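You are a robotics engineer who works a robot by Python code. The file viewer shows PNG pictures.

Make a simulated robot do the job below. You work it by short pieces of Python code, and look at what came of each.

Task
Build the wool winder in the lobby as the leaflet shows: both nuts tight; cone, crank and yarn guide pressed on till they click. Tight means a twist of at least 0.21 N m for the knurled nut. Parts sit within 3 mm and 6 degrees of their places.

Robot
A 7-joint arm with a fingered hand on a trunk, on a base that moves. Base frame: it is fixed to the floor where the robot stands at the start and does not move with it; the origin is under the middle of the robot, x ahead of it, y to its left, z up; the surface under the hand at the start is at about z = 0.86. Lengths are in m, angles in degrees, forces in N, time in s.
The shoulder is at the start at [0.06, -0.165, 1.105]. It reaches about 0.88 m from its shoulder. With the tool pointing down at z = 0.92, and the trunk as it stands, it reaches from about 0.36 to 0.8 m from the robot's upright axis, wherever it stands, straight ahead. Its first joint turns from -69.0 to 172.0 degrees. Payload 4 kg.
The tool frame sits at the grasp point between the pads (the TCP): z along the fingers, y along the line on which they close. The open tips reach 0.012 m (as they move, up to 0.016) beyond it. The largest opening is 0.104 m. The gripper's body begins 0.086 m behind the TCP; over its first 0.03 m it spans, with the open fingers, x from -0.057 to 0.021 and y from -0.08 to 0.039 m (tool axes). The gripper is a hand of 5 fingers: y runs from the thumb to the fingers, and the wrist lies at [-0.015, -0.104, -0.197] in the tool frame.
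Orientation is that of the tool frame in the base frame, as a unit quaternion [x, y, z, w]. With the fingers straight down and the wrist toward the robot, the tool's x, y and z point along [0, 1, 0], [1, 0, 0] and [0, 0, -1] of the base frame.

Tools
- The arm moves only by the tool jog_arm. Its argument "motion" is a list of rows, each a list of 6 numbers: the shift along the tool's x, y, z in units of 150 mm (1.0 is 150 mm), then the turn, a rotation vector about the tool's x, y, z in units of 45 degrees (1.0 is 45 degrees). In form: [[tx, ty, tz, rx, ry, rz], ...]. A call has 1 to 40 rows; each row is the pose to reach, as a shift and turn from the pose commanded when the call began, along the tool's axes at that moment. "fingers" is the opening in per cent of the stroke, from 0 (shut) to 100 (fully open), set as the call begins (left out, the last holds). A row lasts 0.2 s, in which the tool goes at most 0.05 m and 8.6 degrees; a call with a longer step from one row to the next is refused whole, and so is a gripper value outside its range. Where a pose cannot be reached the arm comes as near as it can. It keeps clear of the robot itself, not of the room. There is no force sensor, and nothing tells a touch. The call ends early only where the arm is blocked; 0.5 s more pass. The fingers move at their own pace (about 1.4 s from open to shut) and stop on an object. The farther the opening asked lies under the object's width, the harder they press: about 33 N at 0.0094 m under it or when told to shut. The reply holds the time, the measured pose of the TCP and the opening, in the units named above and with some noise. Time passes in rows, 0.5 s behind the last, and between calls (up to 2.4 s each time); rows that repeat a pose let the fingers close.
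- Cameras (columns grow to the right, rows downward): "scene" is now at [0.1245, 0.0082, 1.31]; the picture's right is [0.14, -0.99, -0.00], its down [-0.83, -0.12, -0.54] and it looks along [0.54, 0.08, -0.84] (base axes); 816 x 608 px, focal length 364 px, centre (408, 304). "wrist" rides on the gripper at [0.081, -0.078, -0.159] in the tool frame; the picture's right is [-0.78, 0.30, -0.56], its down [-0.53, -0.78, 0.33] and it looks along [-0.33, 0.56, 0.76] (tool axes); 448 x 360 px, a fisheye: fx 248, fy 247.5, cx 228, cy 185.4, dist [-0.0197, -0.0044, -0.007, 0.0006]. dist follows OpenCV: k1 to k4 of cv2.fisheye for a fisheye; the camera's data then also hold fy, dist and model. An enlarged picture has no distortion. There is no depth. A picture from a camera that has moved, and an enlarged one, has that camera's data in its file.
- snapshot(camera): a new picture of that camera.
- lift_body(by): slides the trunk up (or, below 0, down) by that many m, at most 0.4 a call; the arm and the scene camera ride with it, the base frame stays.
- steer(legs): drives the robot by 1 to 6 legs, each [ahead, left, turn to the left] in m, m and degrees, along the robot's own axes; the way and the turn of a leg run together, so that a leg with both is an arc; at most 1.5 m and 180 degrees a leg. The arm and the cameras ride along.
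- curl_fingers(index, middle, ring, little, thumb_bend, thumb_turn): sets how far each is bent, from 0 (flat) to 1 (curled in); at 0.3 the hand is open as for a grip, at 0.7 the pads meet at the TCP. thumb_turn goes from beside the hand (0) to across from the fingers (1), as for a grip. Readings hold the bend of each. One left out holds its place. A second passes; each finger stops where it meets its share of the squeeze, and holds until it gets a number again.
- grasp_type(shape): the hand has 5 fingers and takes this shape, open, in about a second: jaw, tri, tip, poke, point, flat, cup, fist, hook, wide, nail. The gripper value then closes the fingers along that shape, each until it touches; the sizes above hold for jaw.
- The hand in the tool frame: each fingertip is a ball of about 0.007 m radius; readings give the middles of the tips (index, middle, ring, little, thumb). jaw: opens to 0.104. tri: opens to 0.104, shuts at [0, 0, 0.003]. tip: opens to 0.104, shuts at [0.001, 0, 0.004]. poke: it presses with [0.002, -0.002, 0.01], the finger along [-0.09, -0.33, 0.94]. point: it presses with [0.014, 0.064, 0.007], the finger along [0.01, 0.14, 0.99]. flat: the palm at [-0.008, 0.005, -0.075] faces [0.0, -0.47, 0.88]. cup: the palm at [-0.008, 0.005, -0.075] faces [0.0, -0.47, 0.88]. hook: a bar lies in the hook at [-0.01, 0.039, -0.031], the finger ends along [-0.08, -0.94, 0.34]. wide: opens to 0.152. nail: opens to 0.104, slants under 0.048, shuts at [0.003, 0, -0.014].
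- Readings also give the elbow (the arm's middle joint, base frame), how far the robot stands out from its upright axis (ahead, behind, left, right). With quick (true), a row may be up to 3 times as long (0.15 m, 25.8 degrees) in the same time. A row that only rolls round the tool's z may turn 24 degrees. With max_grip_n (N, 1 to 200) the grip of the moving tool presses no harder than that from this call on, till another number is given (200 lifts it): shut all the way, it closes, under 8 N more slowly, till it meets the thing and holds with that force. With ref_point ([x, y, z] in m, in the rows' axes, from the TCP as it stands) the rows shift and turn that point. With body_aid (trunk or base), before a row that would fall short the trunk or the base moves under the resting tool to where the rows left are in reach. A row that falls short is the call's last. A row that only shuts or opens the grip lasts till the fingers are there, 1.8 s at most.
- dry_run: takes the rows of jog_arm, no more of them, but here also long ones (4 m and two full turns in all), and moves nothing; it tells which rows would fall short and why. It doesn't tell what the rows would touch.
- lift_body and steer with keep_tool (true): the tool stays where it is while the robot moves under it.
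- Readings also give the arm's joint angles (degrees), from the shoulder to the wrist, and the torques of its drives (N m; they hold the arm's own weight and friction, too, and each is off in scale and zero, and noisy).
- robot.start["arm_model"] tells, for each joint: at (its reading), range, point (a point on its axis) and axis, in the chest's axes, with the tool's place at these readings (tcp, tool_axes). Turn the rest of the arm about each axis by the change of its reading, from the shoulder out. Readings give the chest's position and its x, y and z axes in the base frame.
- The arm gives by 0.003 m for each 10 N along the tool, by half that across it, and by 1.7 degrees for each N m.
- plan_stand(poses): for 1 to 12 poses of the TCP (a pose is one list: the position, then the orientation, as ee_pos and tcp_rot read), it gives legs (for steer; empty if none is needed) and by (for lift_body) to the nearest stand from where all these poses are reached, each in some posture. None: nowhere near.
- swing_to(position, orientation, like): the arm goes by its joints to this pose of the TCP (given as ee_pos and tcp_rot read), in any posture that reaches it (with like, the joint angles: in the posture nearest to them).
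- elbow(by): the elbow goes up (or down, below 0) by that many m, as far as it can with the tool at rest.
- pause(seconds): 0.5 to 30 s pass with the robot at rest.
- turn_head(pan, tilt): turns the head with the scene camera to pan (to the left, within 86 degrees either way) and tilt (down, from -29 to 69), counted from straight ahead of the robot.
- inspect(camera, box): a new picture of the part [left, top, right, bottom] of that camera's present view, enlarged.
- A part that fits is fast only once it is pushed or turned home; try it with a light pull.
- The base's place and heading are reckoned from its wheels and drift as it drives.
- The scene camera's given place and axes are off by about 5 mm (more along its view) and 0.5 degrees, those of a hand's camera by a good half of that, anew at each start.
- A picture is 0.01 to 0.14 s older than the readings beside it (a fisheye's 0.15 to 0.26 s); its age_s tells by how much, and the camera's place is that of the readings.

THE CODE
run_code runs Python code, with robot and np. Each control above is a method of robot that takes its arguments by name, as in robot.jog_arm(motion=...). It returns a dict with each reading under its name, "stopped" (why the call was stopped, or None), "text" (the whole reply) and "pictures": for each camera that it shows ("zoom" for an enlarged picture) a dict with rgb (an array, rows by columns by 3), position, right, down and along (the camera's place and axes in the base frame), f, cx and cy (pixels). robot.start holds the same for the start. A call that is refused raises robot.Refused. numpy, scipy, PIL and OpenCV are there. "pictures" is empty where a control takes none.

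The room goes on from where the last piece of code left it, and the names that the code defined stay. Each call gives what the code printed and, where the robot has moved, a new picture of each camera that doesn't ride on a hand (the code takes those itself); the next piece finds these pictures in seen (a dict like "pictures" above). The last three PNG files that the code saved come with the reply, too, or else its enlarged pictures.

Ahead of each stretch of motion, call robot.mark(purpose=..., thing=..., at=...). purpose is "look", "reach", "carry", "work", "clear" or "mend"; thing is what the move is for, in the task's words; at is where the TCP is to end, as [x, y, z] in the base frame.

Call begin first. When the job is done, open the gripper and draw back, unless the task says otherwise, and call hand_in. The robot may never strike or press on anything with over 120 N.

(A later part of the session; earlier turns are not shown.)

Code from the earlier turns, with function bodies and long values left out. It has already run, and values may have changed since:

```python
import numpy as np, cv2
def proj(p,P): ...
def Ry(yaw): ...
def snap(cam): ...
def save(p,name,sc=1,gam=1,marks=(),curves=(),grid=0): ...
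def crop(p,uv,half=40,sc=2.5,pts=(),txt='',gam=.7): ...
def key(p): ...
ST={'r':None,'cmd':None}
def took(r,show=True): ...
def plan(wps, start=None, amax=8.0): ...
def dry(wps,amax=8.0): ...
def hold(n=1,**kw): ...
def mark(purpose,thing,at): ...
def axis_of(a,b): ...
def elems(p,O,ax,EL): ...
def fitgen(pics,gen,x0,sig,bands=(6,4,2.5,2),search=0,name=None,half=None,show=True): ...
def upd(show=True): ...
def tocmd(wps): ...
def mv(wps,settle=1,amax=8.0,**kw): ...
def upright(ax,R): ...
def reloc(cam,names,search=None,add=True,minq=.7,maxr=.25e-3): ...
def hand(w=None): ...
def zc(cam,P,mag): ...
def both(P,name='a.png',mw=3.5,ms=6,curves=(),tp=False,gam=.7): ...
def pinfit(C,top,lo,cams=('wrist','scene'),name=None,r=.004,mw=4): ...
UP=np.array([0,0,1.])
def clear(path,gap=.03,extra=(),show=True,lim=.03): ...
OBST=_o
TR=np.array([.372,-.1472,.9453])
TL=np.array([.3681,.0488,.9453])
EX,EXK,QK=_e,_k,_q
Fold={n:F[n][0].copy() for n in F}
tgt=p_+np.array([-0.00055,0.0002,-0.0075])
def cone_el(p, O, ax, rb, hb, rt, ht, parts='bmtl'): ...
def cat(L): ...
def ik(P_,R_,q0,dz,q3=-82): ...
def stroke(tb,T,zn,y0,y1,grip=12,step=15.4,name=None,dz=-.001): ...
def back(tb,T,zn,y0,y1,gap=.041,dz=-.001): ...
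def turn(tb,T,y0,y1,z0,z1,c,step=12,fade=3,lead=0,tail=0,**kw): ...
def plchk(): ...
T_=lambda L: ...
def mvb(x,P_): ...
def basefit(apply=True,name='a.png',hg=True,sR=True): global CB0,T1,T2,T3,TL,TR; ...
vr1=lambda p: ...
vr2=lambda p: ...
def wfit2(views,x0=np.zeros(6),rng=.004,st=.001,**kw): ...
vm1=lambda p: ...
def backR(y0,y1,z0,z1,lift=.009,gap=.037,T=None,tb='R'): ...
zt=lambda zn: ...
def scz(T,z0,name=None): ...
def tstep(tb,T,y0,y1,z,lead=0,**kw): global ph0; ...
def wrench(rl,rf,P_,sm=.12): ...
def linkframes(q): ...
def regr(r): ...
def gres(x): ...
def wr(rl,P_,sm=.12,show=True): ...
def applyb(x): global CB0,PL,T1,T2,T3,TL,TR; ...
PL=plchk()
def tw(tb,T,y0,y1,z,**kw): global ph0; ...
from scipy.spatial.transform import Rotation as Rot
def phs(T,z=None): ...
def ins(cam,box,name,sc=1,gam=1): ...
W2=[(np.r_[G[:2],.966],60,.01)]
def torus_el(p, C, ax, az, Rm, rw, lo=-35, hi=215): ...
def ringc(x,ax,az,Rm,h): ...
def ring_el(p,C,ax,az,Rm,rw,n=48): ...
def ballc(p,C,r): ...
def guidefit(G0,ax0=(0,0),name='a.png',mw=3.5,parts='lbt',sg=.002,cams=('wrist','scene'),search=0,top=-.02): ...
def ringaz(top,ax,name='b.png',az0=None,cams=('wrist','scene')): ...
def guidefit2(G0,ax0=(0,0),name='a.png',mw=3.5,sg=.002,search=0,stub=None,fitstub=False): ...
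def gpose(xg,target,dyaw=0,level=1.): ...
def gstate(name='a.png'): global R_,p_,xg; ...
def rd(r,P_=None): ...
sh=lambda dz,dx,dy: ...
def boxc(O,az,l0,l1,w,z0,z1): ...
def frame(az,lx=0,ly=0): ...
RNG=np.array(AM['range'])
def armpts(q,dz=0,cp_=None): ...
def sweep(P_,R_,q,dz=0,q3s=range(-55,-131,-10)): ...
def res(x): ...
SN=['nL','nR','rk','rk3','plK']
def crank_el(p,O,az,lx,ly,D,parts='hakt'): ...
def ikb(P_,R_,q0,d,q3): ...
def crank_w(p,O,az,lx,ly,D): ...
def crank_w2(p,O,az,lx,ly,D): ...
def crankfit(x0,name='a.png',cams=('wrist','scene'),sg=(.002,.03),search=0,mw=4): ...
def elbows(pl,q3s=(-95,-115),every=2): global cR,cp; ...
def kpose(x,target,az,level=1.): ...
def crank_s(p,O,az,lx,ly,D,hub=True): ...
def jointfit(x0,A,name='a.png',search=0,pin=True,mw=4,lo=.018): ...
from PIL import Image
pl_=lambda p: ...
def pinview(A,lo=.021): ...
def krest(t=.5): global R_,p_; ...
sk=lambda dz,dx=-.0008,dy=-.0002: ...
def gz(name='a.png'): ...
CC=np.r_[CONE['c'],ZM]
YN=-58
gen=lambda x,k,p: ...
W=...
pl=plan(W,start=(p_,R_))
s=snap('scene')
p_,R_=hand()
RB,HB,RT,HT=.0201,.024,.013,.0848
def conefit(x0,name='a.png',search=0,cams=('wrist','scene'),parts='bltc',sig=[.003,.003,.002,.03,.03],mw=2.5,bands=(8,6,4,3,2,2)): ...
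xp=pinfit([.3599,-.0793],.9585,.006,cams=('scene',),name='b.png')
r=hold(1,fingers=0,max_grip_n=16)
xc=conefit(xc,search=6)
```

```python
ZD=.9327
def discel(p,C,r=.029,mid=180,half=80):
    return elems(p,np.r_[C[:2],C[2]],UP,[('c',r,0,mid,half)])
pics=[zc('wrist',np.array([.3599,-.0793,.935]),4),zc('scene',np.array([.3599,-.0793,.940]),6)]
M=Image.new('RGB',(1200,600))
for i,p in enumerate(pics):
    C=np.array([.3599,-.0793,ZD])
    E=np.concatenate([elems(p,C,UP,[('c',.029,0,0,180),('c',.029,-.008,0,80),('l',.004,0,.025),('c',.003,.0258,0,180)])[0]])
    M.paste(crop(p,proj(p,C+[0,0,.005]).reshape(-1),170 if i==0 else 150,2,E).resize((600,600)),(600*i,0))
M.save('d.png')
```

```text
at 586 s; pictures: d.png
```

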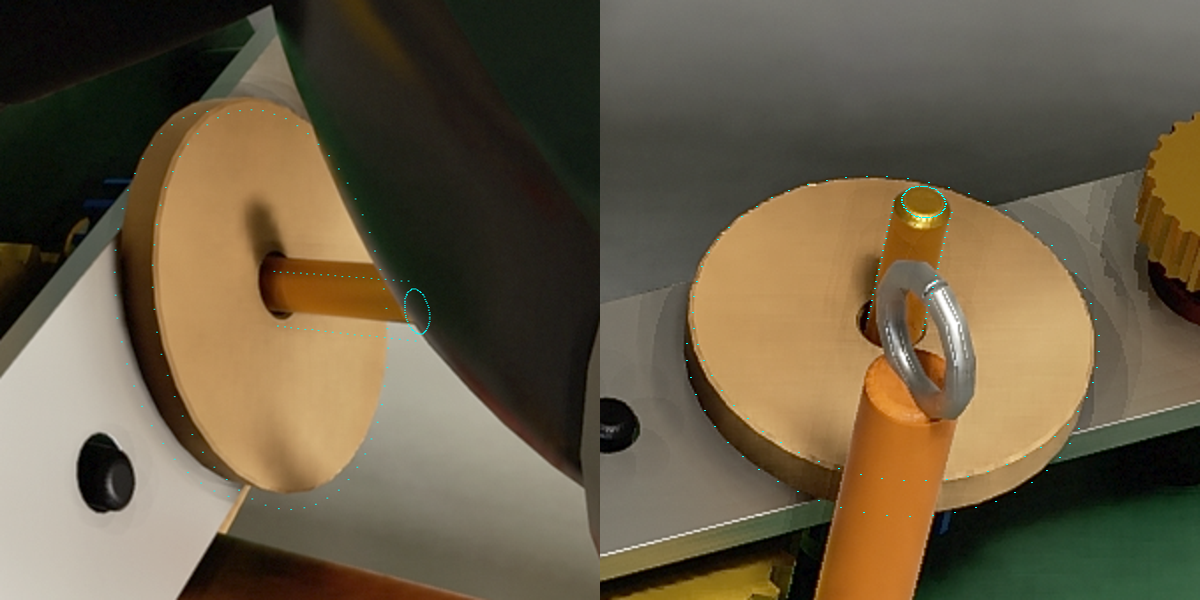

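```python
def gen(x,k,p):
    o=x[5:8] if k==0 else np.zeros(3)
    D=np.r_[x[0:2],ZD]+o;Pn=np.r_[x[0:2]+x[2:4],ZD]+o;r=x[4]
    if k==0: L=[elems(p,D,UP,[('c',r,-.0004,100,35),('c',r,-.0004,-100,35),('c',r,-.0076,0,60),('c',r-.0004,0,0,60)]),elems(p,Pn,UP,[('l',.004,.002,.016)])]
    else: L=[elems(p,D,UP,[('c',r-.0002,-.0002,180,85),('c',r,-.0076,50,25),('c',r,-.0076,-45,30)]),elems(p,Pn,UP,[('l',.004,.0195,.0235),('c',.0028,x[8],180,50)])]
    return cat(L)
x,_=fitgen(pics,gen,[.3599,-.0793,0,0,.029,.001,-.0015,0,.0258],[.002,.002,.001,.001,.0005,.003,.003,.003,.0004],bands=(8,6,4,3,2,2),name='a.png',search=0);print(x*1e3)
```

```text
fit [ 0.3603 -0.0789 -0.0001 -0.0006  0.0289  0.0017 -0.001   0.0006  0.0262] sd [0.08 0.08 0.1  0.09 0.06 0.45 0.48 0.57 0.18] q [np.float64(0.71), np.float64(0.85)]
[360.3231 -78.9134  -0.0733  -0.5577  28.9192   1.6612  -0.9879   0.5927  26.2247]
at 586 s; pictures: a.png
```

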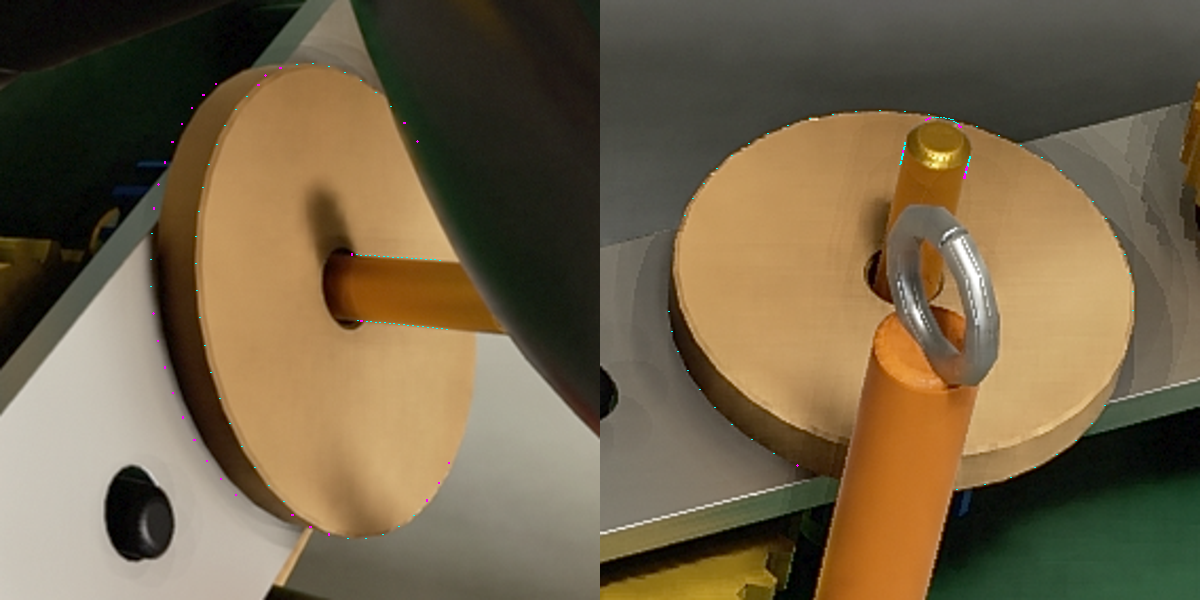

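```python
DCN=np.array([.3603,-.0789,ZD]);DPN=np.array([-.00007,-.00056]);RD=.0289
PIN=np.r_[DCN[:2]+DPN,.9587]
OB_cone=OBST.pop('cone')
p_,R_=hand();print(p_)
YC=-85
ft=np.array([-.0007,0,.0735])
tgt=PIN+[0,0,.010]-Ry(YC)@ft;print(tgt)
W=[(np.array([p_[0],p_[1],.975]),YN,.014),(np.array([.455,-.043,1.035]),-62,.03),(np.array([.405,-.063,1.054]),-76,.03),(tgt,YC,.014)]
pl=plan(tocmd(W));print(len(pl))
for P,R in pl: print(P.round(4),(P+R@ft).round(4))
clear(pl,.028)
elbows(pl,q3s=(-123,-110),every=2)
W2=W+[(tgt-[0,0,.036+.016],YC,.01)]
print(dry(tocmd(W2)))
```

```text
[ 0.4777 -0.0365  0.9422]
Traceback (most recent call last):
  File "code327", line 7, in <module>
    tgt=PIN+[0,0,.010]-Ry(YC)@ft;print(tgt)
                       ~~^^^^
ValueError: matmul: Input operand 1 does not have enough dimensions (has 0, gufunc core with signature (n?,k),(k,m?)->(n?,m?) requires 1)
at 586 s; pictures: none, as the robot has not moved
```

```python
RDISC=.0289
RD=np.array([[0,1,0],[1,0,0],[0,0,-1.]])
import types
def names(co):
    s=set(co.co_names)
    for c in co.co_consts:
        if isinstance(c,types.CodeType): s|=names(c)
    return s
mine={'RD','RB','HB','RT','HT','ZD','PIN','YC','DCN','DPN','ft','gen','pics','M','E','C','x','xc','xp','s','f','n','r','W','tgt'}
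for k,v in list(globals().items()):
    if isinstance(v,types.FunctionType) and v.__globals__ is globals():
        u=names(v.__code__)&mine
        if u: print(k,u)
print(Ry(-58).round(3))
```

```text
Ry {'RD'}
ik {'x'}
ikb {'x'}
fitcirc {'x'}
BA {'x'}
fitgen {'x'}
gen {'ZD'}
reloc {'x'}
fitcorner {'x'}
_fitcirc {'x'}
platefit {'x'}
pstat {'x'}
shift_x0 {'x'}
conefit {'HT', 'RB', 'RT', 'HB'}
[[ 0.848  0.53   0.   ]
 [ 0.53  -0.848  0.   ]
 [ 0.     0.    -1.   ]]
at 586 s; pictures: none, as the robot has not moved
```

```python
p_,R_=hand();print(p_)
FT=np.array([-.0007,0,.0735])
tgt=PIN+[0,0,.010]-Ry(YC)@FT;print(tgt)
W=[(np.array([p_[0],p_[1],.975]),YN,.014),(np.array([.455,-.043,1.035]),-62,.03),(np.array([.405,-.063,1.054]),-76,.03),(tgt,YC,.014)]
pl=plan(tocmd(W));print(len(pl))
for P,R in pl: print(P.round(4),(P+R@FT).round(4))
clear(pl,.028)
elbows(pl,q3s=(-123,-110),every=2)
W2=W+[(tgt-[0,0,.036+.016],YC,.01)]
print(dry(tocmd(W2)))
```

```text
[ 0.4777 -0.0365  0.9422]
[ 0.3609 -0.0794  1.0422]
10
[ 0.4752 -0.0369  0.9566] [ 0.4751 -0.0373  0.8831]
[ 0.4756 -0.0375  0.9704] [ 0.4754 -0.0379  0.8969]
[ 0.4697 -0.0395  0.9923] [ 0.4695 -0.0399  0.9188]
[ 0.4592 -0.0425  1.02  ] [ 0.459  -0.0429  0.9465]
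[ 0.4423 -0.0485  1.0403] [ 0.4421 -0.0489  0.9668]
[ 0.4163 -0.059   1.0502] [ 0.416  -0.0592  0.9767]
[ 0.3968 -0.0666  1.0536] [ 0.3966 -0.0667  0.9801]
[ 0.3842 -0.0713  1.0502] [ 0.384  -0.0714  0.9767]
[ 0.3716 -0.0759  1.0468] [ 0.3713 -0.0761  0.9733]
[ 0.359  -0.0806  1.0435] [ 0.3587 -0.0807  0.97  ]
clearance mm (row, sphere): {} of 10
-123 [([0.2, -0.17, 1.27], 24), ([0.19, -0.18, 1.29], 24), ([0.17, -0.18, 1.31], 22), ([0.15, -0.2, 1.31], 13), ([0.14, -0.21, 1.31], 10), ([0.13, -0.22, 1.3], 9)]
-110 [([0.19, -0.18, 1.23], 25), ([0.19, -0.19, 1.25], 22), ([0.17, -0.2, 1.27], 15), ([0.15, -0.21, 1.28], 6), ([0.14, -0.22, 1.27], 3), ([0.13, -0.23, 1.27], 2)]
every row is in reach
fingertips at the last pose, as now bent (base frame): [[0.368, -0.097, 0.988], [0.352, -0.1, 0.988], [0.333, -0.075, 1.053], [0.322, -0.075, 1.059], [0.357, -0.061, 0.989]]
None
at 586 s; pictures: scene
```

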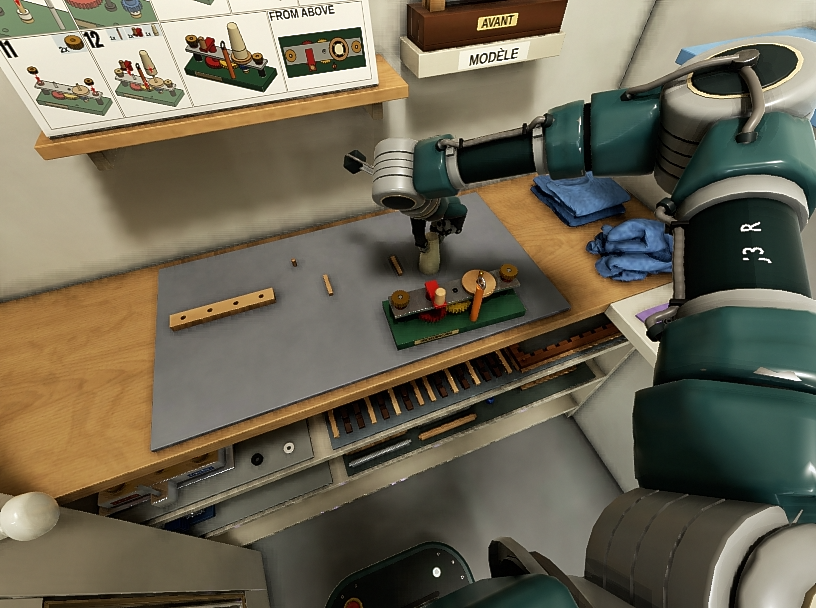

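```python
print(RNG.T)
q0=np.array(ST['r']['joint angles'])
for yw in(-65,-70,-75,-80,-85):
    for z in (1.043,.995):
        q=ik(np.array([.36,-.08,z]),Ry(yw),q0,0,-123);print(yw,z,q.round(0),np.minimum(q-RNG[:,0],RNG[:,1]-q).round(0))
for yw in(-70,-75,-80,-85):
    print(yw);clear([(np.array([.3603,-.0795,z]),Ry(yw)) for z in(1.006,.998)],.028,lim=.04);clear([(np.array([.3603,-.0795,z]),Ry(yw)) for z in(1.006,.998)],.046,lim=.04)
```

```text
[[ -66.  -23. -147.    2. -164. -115. -172.]
 [ 170.  147.  147.  144.  164.  115.  172.]]
-65 1.043 [ 125.   60. -123.  121.   71.  -99.  120.] [45. 83. 24. 23. 93. 16. 52.]
-65 0.995 [ 117.   61. -123.  122.   65.  -96.  124.] [53. 84. 24. 22. 99. 19. 48.]
-70 1.043 [ 124.   58. -123.  120.   73. -101.  125.] [46. 81. 24. 24. 91. 14. 47.]
-70 0.995 [ 117.   59. -123.  120.   68.  -98.  128.] [53. 82. 24. 24. 96. 17. 44.]
-75 1.043 [ 124.   57. -123.  118.   76. -103.  129.] [46. 80. 24. 26. 88. 12. 43.]
-75 0.995 [ 117.   57. -123.  119.   70. -100.  133.] [53. 80. 24. 25. 94. 15. 39.]
-80 1.043 [ 123.   55. -123.  116.   78. -104.  133.] [47. 78. 24. 28. 86. 11. 39.]
-80 0.995 [ 116.   56. -123.  117.   73. -101.  137.] [54. 79. 24. 27. 91. 14. 35.]
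-85 1.043 [ 123.   54. -123.  115.   80. -106.  137.] [47. 77. 24. 29. 84.  9. 35.]
-85 0.995 [ 116.   54. -123.  115.   76. -103.  141.] [54. 77. 24. 29. 88. 12. 31.]
-70
clearance mm (row, sphere): {'h3': (31, 1, 25), 'guide': (25, 1, 21), 'ring': (12, 1, 21)} of 2
clearance mm (row, sphere): {'h3': (36, 1, 21), 'guide': (23, 1, 21), 'ring': (9, 1, 21)} of 2
-75
clearance mm (row, sphere): {'h3': (31, 1, 25), 'guide': (26, 1, 21), 'ring': (14, 1, 21)} of 2
clearance mm (row, sphere): {'h3': (36, 1, 25), 'guide': (25, 1, 21), 'ring': (12, 1, 21)} of 2
-80
clearance mm (row, sphere): {'h3': (31, 1, 25), 'guide': (28, 1, 21), 'ring': (16, 1, 21)} of 2
clearance mm (row, sphere): {'h3': (36, 1, 25), 'guide': (27, 1, 21), 'ring': (14, 1, 21)} of 2
-85
clearance mm (row, sphere): {'h3': (31, 1, 25), 'guide': (29, 1, 21), 'ring': (17, 1, 21)} of 2
clearance mm (row, sphere): {'h3': (36, 1, 25), 'guide': (29, 1, 21), 'ring': (17, 1, 21)} of 2
at 586 s; pictures: none, as the robot has not moved
```

```python
YC=-80
tgt=PIN+[0,0,.010]-Ry(YC)@FT
mark('carry','cone',tgt)
W=[(np.array([p_[0],p_[1],.975]),YN,.014),(np.array([.455,-.043,1.035]),-62,.03),(np.array([.405,-.063,1.054]),-73,.03),(tgt,YC,.014)]
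r=mv(W,settle=1);rd(r)
krest(.5);print(p_)
both(PIN+[0,0,.015],'b.png',mw=2,ms=4.5)
```

```text
t 588.7 pos [0.3582, -0.0798, 1.0438] yaw -79.8 tilt 0.57 gap 0.022 stop None 
   q [122.6, 55.4, -121.7, 117.5, 77.6, -105.4, 134.2] elbow [0.1266, -0.2202, 1.3016] chest [-0.1076, 0.2118, 1.1981]
t 588.7 [0.3582, -0.0798, 1.0438] gap 0.022 [ 8.2 17.3  4.1] [-8.9 19.8  3.9] [ -0.5 -18.7   3.1] F(base, on the part) [ 0.3 -0.   0. ] M [0.   0.14 0.  ] None
scene reloc [ 0.8  0.2 -0.4 -0.5  0.4  0. ] {'nL': 0.09, 'nR': 0.09, 'rk': 0.03, 'rk3': 0.03, 'plK': 0.1}
wrist reloc [-0.3  1.3 -0.2 -1.6 -1.7  1. ] {'nL': 0.06, 'nR': 0.12, 'plK': 0.19}
[ 0.3588 -0.0802  1.0442]
at 589 s; pictures: scene, b.png
```

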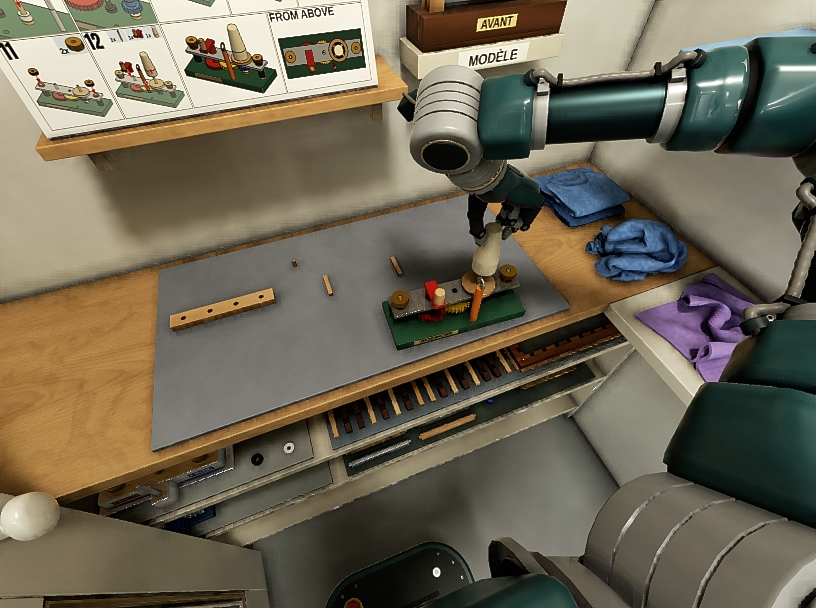

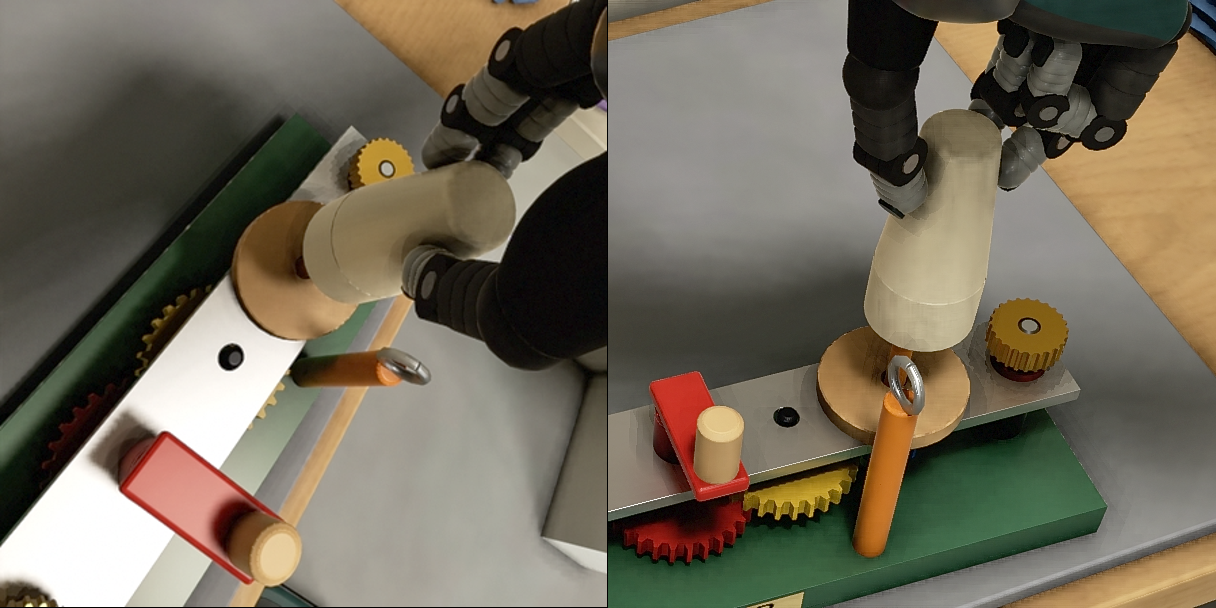

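```python
p_,R_=hand()
# overlay of the assumed pose
def coneov(x,name='d.png',mw=2.5):
    M=Image.new('RGB',(1200,600));ax=axis_of(x[3],x[4])
    for i,c in enumerate(('wrist','scene')):
        p=zc(c,np.array(x[:3])+ax*.025,mw if c=='wrist' else 6)
        E=cat([cone_el(p,np.array(x[:3]),ax,RB,HB,RT,HT,'bltc'),elems(p,np.array(x[:3]),ax,[('c',RB,HB,0,80)]),elems(p,DCN,UP,[('c',RDISC,0,0,180)])])[0]
        M.paste(crop(p,(E.min(0)+E.max(0))/2,int((E.max(0)-E.min(0)).max()/2+25),2,E).resize((600,600)),(600*i,0))
    M.save(name)
x0=[*(p_+R_@FT),0,0];coneov(x0);print(x0,axis_of(.1,0),axis_of(0,.1))
```

```text
[np.float64(0.35809594116474547), np.float64(-0.08091925021187377), np.float64(0.9706661676116549), 0, 0] [0.0995 0.     0.995 ] [0.     0.0995 0.995 ]
at 589 s; pictures: d.png
```

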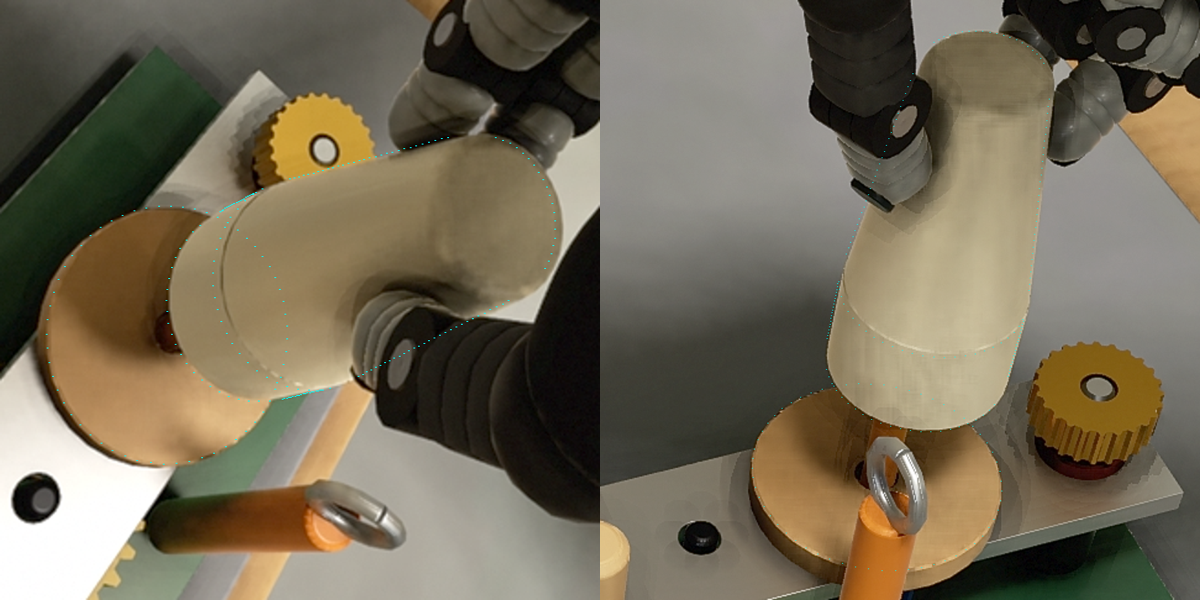

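```python
def cjfit(x0,name='a.png',mw=3,search=0,discw=((100,30),(-100,30),(0,50)),discs=((115,25),(-115,25),(60,20),(-55,20)),show=False):
    ax=axis_of(x0[3],x0[4]);O=np.array(x0[:3]);pics=[zc('wrist',O+ax*.025,mw),zc('scene',O+ax*.02,6)]
    def gen(x,k,p):
        ax=axis_of(x[3],x[4]);o=x[7:10] if k==0 else np.zeros(3);D=np.r_[x[5:7],ZD]+o
        L=[cone_el(p,x[:3]+o,ax,RB,HB,RT,HT,'bltc'),elems(p,D,UP,[('c',RDISC-.0002,-.0002,m,h) for m,h in (discw if k==0 else discs)])]
        if k==0: L.append(elems(p,D,UP,[('c',RDISC,-.0076,0,45)]))
        return cat(L)
    x,_=fitgen(pics,gen,[*x0[:5],*DCN[:2],0,0,0],[.002]*3+[.03]*2+[.0006]*2+[.0006]*3,bands=(8,6,4,3,2,2),name=name,search=search,show=show)
    p_,R_=hand();ax=axis_of(x[3],x[4]);pin=np.r_[x[5:7]+DPN,PIN[2]]
    print('foot',x[:3].round(4),'lean',np.degrees(x[3:5]).round(2),'pin',pin.round(4),'foot-pin mm',((x[:3]-pin)*1e3).round(2),'woff',(x[7:]*1e3).round(2),'in hand',(R_.T@(x[:3]+x[7:10]-p_)).round(4),(R_.T@ax).round(3));return x
xj=cjfit(x0,show=True);xj=cjfit(xj)
```

```text
fit [ 0.3583 -0.0814  0.971  -0.0122  0.0007  0.3602 -0.0786 -0.0001 -0.      0.0002] sd [0.14 0.11 0.17 1.23 1.26 0.16 0.11 0.15 0.15 0.25] q [np.float64(0.7), np.float64(0.8)]
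foot [ 0.3583 -0.0814  0.971 ] lean [-0.7   0.04] pin [ 0.3601 -0.0791  0.9587] foot-pin mm [-1.83 -2.28 12.34] woff [-0.11 -0.01  0.22] in hand [-0.0007  0.0005  0.0729] [-0.013  0.005 -1.   ]
foot [ 0.3583 -0.0814  0.971 ] lean [-0.7   0.04] pin [ 0.3602 -0.0792  0.9587] foot-pin mm [-1.83 -2.27 12.34] woff [-0.11 -0.    0.22] in hand [-0.0007  0.0005  0.0729] [-0.013  0.005 -1.   ]
at 589 s; pictures: a.png
```

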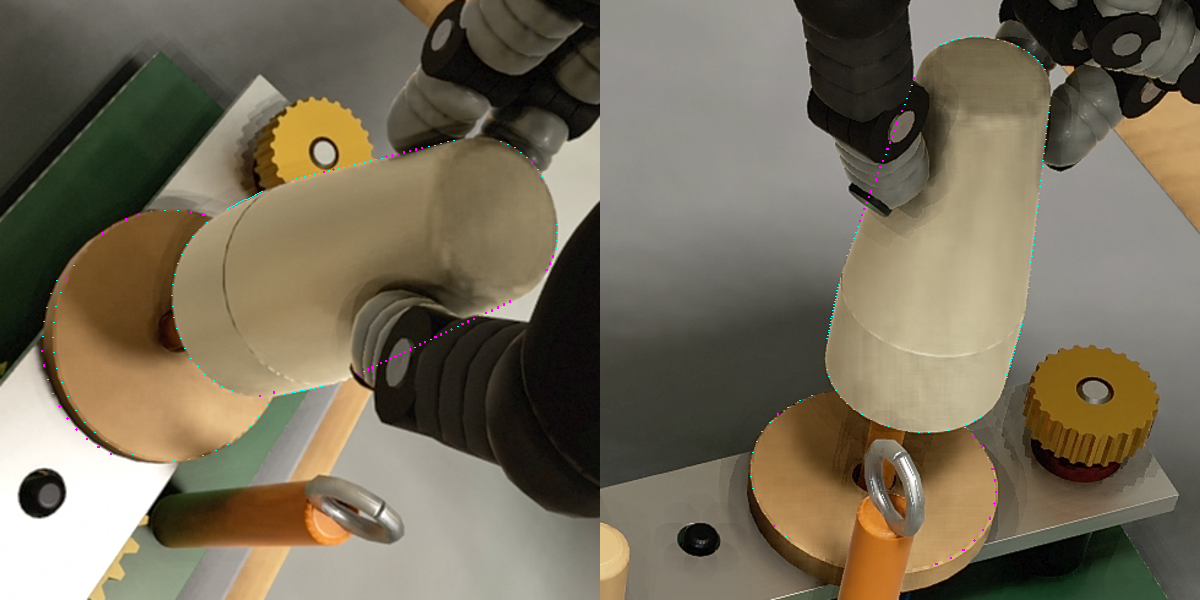

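```python
upd()
def cpose(x,target=None,level=1.):
    p_,R_=hand();ax=axis_of(x[3],x[4]);ct=R_.T@(x[:3]+x[7:10]-p_)
    target=np.r_[x[5:7]+DPN,PIN[2]]+x[7:10] if target is None else target
    Rn=Rot.from_rotvec(level*Rot.from_matrix(upright(ax,R_)@R_.T).as_rotvec()).as_matrix()@R_
    return lambda dz:(target+[0,0,dz]-Rn@ct,Rn)
F=cpose(xj);print(F(.002))
mark('carry','cone',F(.002)[0])
r=mv([(*F(.002),.004)],settle=1);rd(r)
krest(.5)
x0=[*(p_+R_@np.array([-.0007,.0005,.0729])),0,0];xj=cjfit(x0);xj=cjfit(xj)
```

```text
hand [ 0.3588 -0.0802  1.0442] yaw -79.90 down [-0.   -0.46] off [-0.2  0.4  0.7] [-0.43  0.35  0.46]
(array([ 0.3615, -0.078 ,  1.0338]), array([[ 0.9844,  0.1754, -0.0123],
       [ 0.1753, -0.9845, -0.0074],
       [-0.0134,  0.0051, -0.9999]]))
t 590.2 pos [0.3614, -0.0762, 1.033] yaw -80.4 tilt 0.58 gap 0.022 stop None 
   q [120.8, 54.5, -121.8, 116.5, 77.4, -104.5, 135.0] elbow [0.1349, -0.2182, 1.2965] chest [-0.1077, 0.2118, 1.1981]
t 590.2 [0.3614, -0.0762, 1.033] gap 0.022 [ 8.2 17.3  4.1] [-8.9 19.8  3.9] [ -0.5 -18.7   3.1] F(base, on the part) [ 0.7  0.2 -0.1] M [-0.01  0.07 -0.02] None
Traceback (most recent call last):
  File "code334", line 10, in <module>
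    krest(.5)
    ~~~~~^^^^
  File "code301", line 8, in krest
    reloc('scene',SN,add=False);reloc('wrist',['nL','nR','plK'],add=False,search=25,maxr=.0006,minq=.5)
    ~~~~~^^^^^^^^^^^^^^^^^^^^^^
TypeError: 'function' object is not subscriptable
at 591 s; pictures: scene
```

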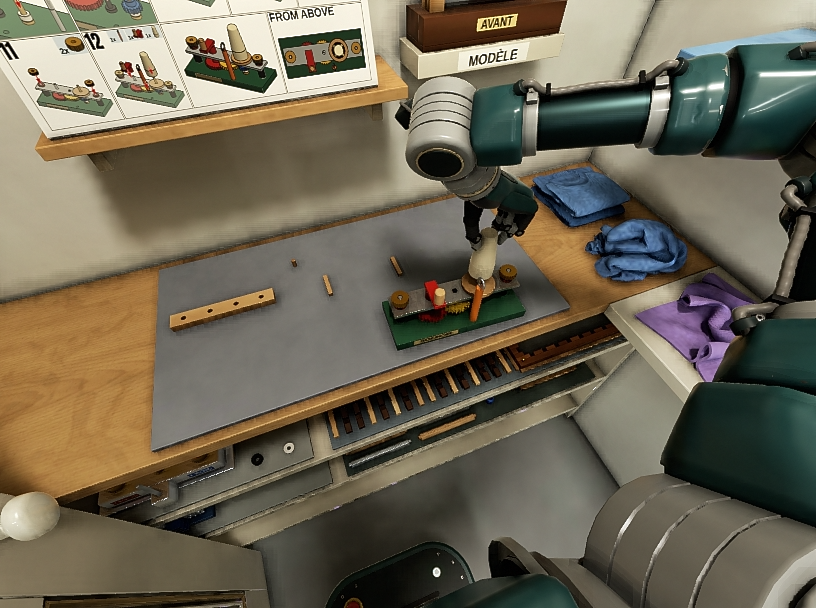

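```python
import dis
FC_=F
for k,v in list(globals().items()):
    if isinstance(v,types.FunctionType) and v.__globals__ is globals():
        if 'F' in names(v.__code__): print(k)
def ctx(co,nm):
    ins=list(dis.get_instructions(co))
    for i,a in enumerate(ins):
        if a.argval==nm and a.opname.startswith('LOAD_GLOBAL'):
            print(co.co_name,' '.join(str(b.argval) if b.argval is not None else b.opname for b in ins[max(0,i-8):i+22] if not isinstance(b.argval,types.CodeType)))
    for c in co.co_consts:
        if isinstance(c,types.CodeType): ctx(c,nm)
ctx(reloc.__code__,'F')
print(sorted(names(reloc.__code__)))
import linecache
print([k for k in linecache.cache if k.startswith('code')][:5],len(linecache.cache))
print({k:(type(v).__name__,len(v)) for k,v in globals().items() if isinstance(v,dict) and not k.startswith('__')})
```

```text
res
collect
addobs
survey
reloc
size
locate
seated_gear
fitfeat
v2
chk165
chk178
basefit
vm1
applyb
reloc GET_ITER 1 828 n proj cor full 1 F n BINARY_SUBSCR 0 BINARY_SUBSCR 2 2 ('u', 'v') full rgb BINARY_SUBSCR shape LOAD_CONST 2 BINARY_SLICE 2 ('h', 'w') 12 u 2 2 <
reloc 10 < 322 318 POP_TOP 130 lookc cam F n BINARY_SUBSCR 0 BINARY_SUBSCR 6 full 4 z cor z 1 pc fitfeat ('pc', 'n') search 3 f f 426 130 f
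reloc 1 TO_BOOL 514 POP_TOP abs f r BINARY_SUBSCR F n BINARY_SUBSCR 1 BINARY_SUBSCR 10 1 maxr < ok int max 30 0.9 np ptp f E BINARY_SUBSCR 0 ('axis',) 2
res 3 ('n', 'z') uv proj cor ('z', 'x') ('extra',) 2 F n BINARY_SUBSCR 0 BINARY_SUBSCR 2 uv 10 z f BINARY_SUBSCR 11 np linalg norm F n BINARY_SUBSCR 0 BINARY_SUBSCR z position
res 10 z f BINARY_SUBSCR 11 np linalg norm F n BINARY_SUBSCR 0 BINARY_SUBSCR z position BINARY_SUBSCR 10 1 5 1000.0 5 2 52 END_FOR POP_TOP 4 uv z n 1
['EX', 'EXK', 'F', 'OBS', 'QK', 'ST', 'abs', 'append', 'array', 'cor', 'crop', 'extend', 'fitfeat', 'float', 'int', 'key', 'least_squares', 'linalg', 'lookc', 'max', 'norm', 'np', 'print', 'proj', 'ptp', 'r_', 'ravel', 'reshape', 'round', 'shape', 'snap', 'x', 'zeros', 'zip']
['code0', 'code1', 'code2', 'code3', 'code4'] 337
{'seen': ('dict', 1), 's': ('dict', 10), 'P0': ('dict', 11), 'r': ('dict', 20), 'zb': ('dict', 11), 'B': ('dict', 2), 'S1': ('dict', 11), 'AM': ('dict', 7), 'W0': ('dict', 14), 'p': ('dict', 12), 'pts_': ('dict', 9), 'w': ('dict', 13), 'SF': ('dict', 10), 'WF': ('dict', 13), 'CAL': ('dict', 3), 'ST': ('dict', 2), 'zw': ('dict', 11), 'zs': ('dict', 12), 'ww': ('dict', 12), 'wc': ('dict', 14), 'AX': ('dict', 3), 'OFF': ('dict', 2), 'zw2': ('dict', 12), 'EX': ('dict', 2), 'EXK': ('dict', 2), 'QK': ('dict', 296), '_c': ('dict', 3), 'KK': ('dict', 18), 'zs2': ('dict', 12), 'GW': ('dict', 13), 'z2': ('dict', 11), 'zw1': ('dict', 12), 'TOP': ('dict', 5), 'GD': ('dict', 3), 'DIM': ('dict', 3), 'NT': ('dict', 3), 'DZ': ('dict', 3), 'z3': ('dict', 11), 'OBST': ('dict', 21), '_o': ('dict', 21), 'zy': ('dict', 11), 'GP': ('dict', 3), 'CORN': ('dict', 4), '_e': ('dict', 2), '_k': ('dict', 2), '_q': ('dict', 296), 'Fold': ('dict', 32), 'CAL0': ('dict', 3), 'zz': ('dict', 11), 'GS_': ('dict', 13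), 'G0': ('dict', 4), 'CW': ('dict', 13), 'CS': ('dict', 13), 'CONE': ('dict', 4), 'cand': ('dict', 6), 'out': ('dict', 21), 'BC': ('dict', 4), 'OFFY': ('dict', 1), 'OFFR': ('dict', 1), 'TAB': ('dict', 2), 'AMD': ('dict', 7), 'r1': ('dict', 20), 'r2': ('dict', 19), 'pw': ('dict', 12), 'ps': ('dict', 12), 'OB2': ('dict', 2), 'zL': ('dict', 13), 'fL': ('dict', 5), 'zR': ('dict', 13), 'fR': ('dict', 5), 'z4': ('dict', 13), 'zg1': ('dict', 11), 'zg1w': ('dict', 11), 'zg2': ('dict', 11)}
at 591 s; pictures: none, as the robot has not moved
```

```python
import gc
c=[o for o in gc.get_objects() if isinstance(o,dict) and 'plK' in o]
for o in c: print(len(o),list(o)[:40] if len(o)<60 else '')
import re
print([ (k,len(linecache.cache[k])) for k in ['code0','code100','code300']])
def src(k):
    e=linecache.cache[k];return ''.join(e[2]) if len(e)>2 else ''
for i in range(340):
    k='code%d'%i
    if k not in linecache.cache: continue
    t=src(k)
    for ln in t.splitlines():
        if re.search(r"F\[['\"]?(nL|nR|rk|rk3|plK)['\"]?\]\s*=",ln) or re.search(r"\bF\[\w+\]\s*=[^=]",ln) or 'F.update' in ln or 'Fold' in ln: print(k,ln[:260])
print(Fold.keys())
```

```text
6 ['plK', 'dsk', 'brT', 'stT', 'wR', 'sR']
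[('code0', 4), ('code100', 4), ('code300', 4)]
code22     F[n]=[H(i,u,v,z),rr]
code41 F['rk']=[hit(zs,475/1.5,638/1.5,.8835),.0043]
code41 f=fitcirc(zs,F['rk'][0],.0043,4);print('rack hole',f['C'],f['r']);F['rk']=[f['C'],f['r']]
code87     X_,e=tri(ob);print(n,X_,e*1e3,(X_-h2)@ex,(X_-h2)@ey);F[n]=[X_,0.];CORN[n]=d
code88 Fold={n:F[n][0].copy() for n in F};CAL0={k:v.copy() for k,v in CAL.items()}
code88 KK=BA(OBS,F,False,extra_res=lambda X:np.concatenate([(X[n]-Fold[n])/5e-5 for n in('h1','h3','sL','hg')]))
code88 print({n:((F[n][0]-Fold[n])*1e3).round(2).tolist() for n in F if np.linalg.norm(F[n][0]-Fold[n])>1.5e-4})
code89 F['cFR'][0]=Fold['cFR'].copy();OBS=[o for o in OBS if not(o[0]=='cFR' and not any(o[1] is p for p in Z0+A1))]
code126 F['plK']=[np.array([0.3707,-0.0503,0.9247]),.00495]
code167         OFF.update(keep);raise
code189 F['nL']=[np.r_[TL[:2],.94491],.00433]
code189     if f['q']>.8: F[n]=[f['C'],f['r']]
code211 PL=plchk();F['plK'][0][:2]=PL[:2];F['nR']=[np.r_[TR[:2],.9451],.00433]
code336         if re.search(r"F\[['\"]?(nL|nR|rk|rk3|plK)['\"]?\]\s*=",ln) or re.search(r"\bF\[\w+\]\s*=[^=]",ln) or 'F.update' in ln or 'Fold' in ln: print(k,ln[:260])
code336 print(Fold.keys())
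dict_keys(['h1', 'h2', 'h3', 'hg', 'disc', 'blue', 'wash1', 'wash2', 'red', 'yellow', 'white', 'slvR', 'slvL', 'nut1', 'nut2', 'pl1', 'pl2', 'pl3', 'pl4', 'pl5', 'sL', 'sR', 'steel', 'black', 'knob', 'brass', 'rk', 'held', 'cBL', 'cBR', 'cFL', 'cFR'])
at 591 s; pictures: none, as the robot has not moved
```

```python
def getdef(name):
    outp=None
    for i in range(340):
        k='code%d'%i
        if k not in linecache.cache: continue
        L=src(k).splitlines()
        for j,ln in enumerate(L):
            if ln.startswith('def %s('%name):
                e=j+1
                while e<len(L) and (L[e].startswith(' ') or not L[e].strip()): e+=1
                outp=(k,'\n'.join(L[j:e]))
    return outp
for n in ['reloc','fitfeat','basefit','applyb','cor','lookc','upd','hand','tocmd','mv','fitgen']:
    d=getdef(n);print(d[0] if d else n+' none');print(d[1] if d else '')
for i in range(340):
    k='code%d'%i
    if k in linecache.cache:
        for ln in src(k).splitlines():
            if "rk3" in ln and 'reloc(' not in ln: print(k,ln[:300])
```

```text
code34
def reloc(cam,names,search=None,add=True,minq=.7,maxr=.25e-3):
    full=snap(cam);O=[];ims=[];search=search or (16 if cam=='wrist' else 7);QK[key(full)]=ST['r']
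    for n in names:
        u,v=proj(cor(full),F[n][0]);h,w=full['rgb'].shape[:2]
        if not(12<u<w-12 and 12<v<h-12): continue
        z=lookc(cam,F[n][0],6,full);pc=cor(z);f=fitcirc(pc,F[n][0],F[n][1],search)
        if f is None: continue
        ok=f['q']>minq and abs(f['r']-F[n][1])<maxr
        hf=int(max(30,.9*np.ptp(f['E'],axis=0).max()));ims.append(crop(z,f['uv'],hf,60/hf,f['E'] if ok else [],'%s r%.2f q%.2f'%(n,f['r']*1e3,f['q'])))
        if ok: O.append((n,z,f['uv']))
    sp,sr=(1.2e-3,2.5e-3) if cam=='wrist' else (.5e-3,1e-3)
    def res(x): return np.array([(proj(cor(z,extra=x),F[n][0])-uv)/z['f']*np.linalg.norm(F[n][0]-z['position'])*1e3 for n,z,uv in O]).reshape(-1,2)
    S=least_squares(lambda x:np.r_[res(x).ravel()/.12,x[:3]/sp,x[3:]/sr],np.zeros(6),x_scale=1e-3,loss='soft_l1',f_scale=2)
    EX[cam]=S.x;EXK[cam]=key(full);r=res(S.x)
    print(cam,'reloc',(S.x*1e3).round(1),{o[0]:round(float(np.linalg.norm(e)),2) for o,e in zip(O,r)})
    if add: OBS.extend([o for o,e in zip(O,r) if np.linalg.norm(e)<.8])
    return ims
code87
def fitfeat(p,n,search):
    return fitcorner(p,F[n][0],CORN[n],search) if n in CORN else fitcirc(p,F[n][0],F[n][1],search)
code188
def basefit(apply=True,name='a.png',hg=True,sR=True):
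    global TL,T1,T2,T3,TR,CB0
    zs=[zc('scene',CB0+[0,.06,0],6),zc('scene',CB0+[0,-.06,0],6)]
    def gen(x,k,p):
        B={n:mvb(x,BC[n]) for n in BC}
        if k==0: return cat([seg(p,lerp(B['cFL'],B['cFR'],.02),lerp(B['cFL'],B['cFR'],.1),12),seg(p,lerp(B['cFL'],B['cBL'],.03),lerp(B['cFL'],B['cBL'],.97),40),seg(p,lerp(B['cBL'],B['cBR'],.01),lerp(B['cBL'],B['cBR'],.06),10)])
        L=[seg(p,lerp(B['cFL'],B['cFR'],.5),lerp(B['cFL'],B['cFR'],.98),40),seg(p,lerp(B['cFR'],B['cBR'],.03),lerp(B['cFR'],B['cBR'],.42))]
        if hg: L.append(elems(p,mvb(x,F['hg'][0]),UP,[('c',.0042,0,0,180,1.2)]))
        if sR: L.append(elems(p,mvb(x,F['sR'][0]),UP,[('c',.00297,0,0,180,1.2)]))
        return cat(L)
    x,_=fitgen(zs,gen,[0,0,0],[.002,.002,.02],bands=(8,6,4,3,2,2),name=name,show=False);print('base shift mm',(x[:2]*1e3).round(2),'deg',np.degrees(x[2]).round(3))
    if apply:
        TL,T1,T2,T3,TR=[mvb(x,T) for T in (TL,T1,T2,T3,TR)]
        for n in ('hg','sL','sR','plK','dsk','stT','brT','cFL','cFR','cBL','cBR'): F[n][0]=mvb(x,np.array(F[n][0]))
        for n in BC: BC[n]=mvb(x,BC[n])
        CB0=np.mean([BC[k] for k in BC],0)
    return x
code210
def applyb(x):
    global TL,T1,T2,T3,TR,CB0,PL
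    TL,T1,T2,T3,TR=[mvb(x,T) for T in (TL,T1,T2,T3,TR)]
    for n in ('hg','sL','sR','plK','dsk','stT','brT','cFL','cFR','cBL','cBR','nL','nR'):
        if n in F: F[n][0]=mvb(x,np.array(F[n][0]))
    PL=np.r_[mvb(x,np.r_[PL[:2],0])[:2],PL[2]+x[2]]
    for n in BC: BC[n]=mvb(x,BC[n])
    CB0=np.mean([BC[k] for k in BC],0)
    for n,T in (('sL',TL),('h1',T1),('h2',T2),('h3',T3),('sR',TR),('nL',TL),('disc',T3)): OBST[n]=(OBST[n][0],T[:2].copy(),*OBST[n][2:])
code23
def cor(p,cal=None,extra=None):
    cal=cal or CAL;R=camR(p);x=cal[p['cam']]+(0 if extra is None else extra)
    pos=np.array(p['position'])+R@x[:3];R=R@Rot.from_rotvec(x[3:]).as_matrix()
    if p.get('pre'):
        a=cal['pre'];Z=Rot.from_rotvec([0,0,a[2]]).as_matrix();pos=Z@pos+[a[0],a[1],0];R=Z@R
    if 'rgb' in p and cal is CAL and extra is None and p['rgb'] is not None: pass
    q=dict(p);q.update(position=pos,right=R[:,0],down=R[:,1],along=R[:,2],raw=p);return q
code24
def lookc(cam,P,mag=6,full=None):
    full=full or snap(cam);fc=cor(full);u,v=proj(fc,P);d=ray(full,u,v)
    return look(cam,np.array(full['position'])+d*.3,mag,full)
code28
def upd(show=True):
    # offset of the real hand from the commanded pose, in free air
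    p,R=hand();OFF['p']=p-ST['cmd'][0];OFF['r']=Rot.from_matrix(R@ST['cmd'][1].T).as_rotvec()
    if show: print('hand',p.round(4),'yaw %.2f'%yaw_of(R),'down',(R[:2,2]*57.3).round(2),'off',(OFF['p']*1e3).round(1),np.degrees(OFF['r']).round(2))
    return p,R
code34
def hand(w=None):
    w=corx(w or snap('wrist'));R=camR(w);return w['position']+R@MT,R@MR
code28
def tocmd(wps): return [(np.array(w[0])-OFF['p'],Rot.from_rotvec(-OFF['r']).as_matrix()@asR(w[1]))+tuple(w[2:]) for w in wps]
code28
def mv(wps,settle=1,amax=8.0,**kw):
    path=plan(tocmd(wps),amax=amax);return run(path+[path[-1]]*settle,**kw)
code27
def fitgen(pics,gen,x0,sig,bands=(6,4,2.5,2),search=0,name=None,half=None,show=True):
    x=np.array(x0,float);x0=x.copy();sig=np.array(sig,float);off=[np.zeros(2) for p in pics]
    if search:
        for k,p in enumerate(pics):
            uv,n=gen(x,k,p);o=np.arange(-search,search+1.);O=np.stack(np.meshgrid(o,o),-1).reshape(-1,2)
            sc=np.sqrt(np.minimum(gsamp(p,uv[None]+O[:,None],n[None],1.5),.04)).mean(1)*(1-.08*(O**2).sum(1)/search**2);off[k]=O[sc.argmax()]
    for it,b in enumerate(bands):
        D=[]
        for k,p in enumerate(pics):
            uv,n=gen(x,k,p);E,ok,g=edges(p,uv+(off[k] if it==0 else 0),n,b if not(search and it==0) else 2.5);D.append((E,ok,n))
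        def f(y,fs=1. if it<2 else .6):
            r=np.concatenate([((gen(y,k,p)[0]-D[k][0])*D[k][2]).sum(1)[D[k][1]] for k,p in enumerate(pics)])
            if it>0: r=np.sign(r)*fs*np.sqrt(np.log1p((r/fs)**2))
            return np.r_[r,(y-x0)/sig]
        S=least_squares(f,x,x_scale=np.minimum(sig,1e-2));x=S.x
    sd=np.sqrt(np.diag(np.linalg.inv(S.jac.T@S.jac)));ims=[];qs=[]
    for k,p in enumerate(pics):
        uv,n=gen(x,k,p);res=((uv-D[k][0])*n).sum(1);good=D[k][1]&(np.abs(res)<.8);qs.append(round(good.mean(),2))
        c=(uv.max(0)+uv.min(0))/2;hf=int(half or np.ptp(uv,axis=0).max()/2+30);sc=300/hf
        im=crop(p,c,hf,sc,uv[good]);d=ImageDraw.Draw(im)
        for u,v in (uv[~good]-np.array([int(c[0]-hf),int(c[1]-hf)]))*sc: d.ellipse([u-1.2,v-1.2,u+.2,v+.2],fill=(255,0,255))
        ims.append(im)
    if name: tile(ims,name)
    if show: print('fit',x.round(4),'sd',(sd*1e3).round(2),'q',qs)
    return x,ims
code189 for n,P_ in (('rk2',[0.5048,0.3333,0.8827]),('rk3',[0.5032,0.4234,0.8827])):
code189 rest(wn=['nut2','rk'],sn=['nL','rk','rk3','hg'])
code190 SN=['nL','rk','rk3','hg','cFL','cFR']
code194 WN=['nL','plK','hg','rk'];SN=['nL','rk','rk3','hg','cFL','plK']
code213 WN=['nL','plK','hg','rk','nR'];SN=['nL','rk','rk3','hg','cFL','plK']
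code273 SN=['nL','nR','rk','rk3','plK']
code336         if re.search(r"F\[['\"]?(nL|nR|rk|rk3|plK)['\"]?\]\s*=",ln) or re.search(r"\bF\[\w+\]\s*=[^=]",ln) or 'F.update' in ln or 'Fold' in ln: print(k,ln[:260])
at 591 s; pictures: none, as the robot has not moved
```

```python
for n in ['corx','key','zc','fitcirc']:
    d=getdef(n);print(d[0] if d else n+' none');print(d[1] if d else '')
print(EX,EXK,key(snap('scene')),TL,TR,PL)
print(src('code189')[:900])
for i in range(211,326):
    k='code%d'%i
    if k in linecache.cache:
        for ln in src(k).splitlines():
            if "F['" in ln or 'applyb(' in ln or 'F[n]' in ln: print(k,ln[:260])
print(c[0])
```

```text
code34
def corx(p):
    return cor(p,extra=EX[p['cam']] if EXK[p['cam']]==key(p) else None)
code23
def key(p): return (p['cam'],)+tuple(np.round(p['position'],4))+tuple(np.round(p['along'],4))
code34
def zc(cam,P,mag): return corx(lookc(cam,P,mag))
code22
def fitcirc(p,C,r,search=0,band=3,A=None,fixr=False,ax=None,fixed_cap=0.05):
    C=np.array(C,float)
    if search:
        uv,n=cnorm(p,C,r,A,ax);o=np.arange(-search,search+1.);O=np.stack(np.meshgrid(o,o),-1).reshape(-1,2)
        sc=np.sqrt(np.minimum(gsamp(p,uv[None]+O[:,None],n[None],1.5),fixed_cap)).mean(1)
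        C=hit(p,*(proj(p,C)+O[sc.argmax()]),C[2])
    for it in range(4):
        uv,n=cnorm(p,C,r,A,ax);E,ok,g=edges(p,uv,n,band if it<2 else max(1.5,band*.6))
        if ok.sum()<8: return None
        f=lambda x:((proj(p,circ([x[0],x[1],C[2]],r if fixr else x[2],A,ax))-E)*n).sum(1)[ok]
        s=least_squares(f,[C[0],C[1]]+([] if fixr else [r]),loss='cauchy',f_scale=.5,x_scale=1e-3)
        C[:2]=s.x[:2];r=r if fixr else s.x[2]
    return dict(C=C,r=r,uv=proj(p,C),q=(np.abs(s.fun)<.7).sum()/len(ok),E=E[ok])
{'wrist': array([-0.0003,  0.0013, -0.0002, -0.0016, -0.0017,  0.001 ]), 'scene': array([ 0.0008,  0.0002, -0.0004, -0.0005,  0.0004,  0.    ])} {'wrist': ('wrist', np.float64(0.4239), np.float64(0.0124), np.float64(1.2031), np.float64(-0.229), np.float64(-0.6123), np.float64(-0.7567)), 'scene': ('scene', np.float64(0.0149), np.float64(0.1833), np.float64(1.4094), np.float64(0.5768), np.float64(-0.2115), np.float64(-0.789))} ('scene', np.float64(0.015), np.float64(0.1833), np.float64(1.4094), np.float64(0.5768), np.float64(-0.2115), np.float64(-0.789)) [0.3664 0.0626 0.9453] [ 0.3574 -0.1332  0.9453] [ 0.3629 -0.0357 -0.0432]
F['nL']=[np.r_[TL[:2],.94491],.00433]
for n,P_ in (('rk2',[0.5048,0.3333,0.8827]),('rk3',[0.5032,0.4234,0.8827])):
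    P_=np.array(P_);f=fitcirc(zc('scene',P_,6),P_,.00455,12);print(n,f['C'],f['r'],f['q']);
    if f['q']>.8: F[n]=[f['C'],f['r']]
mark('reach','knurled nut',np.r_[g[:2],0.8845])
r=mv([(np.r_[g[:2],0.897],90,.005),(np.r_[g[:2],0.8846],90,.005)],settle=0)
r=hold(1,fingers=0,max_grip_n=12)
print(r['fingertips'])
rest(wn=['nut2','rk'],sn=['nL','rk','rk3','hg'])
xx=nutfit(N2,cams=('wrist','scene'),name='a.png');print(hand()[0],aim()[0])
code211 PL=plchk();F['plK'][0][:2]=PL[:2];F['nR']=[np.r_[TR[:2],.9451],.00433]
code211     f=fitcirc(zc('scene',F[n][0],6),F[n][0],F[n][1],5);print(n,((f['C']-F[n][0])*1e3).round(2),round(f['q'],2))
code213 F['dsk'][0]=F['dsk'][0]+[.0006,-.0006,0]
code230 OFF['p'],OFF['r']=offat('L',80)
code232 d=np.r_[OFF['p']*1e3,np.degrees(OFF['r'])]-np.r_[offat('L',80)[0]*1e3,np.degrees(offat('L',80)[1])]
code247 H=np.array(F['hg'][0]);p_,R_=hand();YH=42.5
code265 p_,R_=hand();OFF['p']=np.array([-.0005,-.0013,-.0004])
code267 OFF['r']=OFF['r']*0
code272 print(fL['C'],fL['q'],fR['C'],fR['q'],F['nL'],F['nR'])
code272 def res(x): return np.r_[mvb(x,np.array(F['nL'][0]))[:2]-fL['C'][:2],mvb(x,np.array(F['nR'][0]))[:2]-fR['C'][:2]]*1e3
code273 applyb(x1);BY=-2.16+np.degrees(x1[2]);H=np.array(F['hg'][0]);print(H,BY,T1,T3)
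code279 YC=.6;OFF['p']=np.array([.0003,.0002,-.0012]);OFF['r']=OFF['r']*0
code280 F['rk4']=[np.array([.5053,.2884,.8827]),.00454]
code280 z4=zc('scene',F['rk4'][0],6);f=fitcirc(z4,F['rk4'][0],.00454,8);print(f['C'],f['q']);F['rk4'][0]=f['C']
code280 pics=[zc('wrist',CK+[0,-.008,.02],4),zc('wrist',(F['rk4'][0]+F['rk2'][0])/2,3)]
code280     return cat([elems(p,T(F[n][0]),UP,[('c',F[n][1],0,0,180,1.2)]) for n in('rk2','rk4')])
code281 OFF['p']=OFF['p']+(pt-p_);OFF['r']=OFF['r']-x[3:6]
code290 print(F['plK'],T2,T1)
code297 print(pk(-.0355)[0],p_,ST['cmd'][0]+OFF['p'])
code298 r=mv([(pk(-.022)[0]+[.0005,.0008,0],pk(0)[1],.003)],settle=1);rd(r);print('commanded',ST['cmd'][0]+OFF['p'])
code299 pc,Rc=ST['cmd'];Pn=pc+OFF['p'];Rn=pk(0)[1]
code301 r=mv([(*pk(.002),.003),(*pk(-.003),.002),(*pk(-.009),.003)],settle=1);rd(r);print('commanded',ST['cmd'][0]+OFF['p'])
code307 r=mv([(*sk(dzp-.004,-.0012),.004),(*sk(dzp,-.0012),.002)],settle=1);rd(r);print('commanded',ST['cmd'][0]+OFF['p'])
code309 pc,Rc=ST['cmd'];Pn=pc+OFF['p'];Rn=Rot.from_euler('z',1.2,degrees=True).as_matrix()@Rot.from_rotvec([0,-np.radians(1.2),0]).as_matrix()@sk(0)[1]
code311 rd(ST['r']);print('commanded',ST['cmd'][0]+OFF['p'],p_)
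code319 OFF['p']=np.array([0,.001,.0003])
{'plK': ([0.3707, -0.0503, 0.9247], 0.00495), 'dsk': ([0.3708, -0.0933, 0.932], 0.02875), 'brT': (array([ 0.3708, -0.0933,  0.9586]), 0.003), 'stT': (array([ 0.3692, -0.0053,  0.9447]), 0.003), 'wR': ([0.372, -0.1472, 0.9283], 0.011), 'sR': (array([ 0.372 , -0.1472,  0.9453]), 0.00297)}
at 591 s; pictures: none, as the robot has not moved
```

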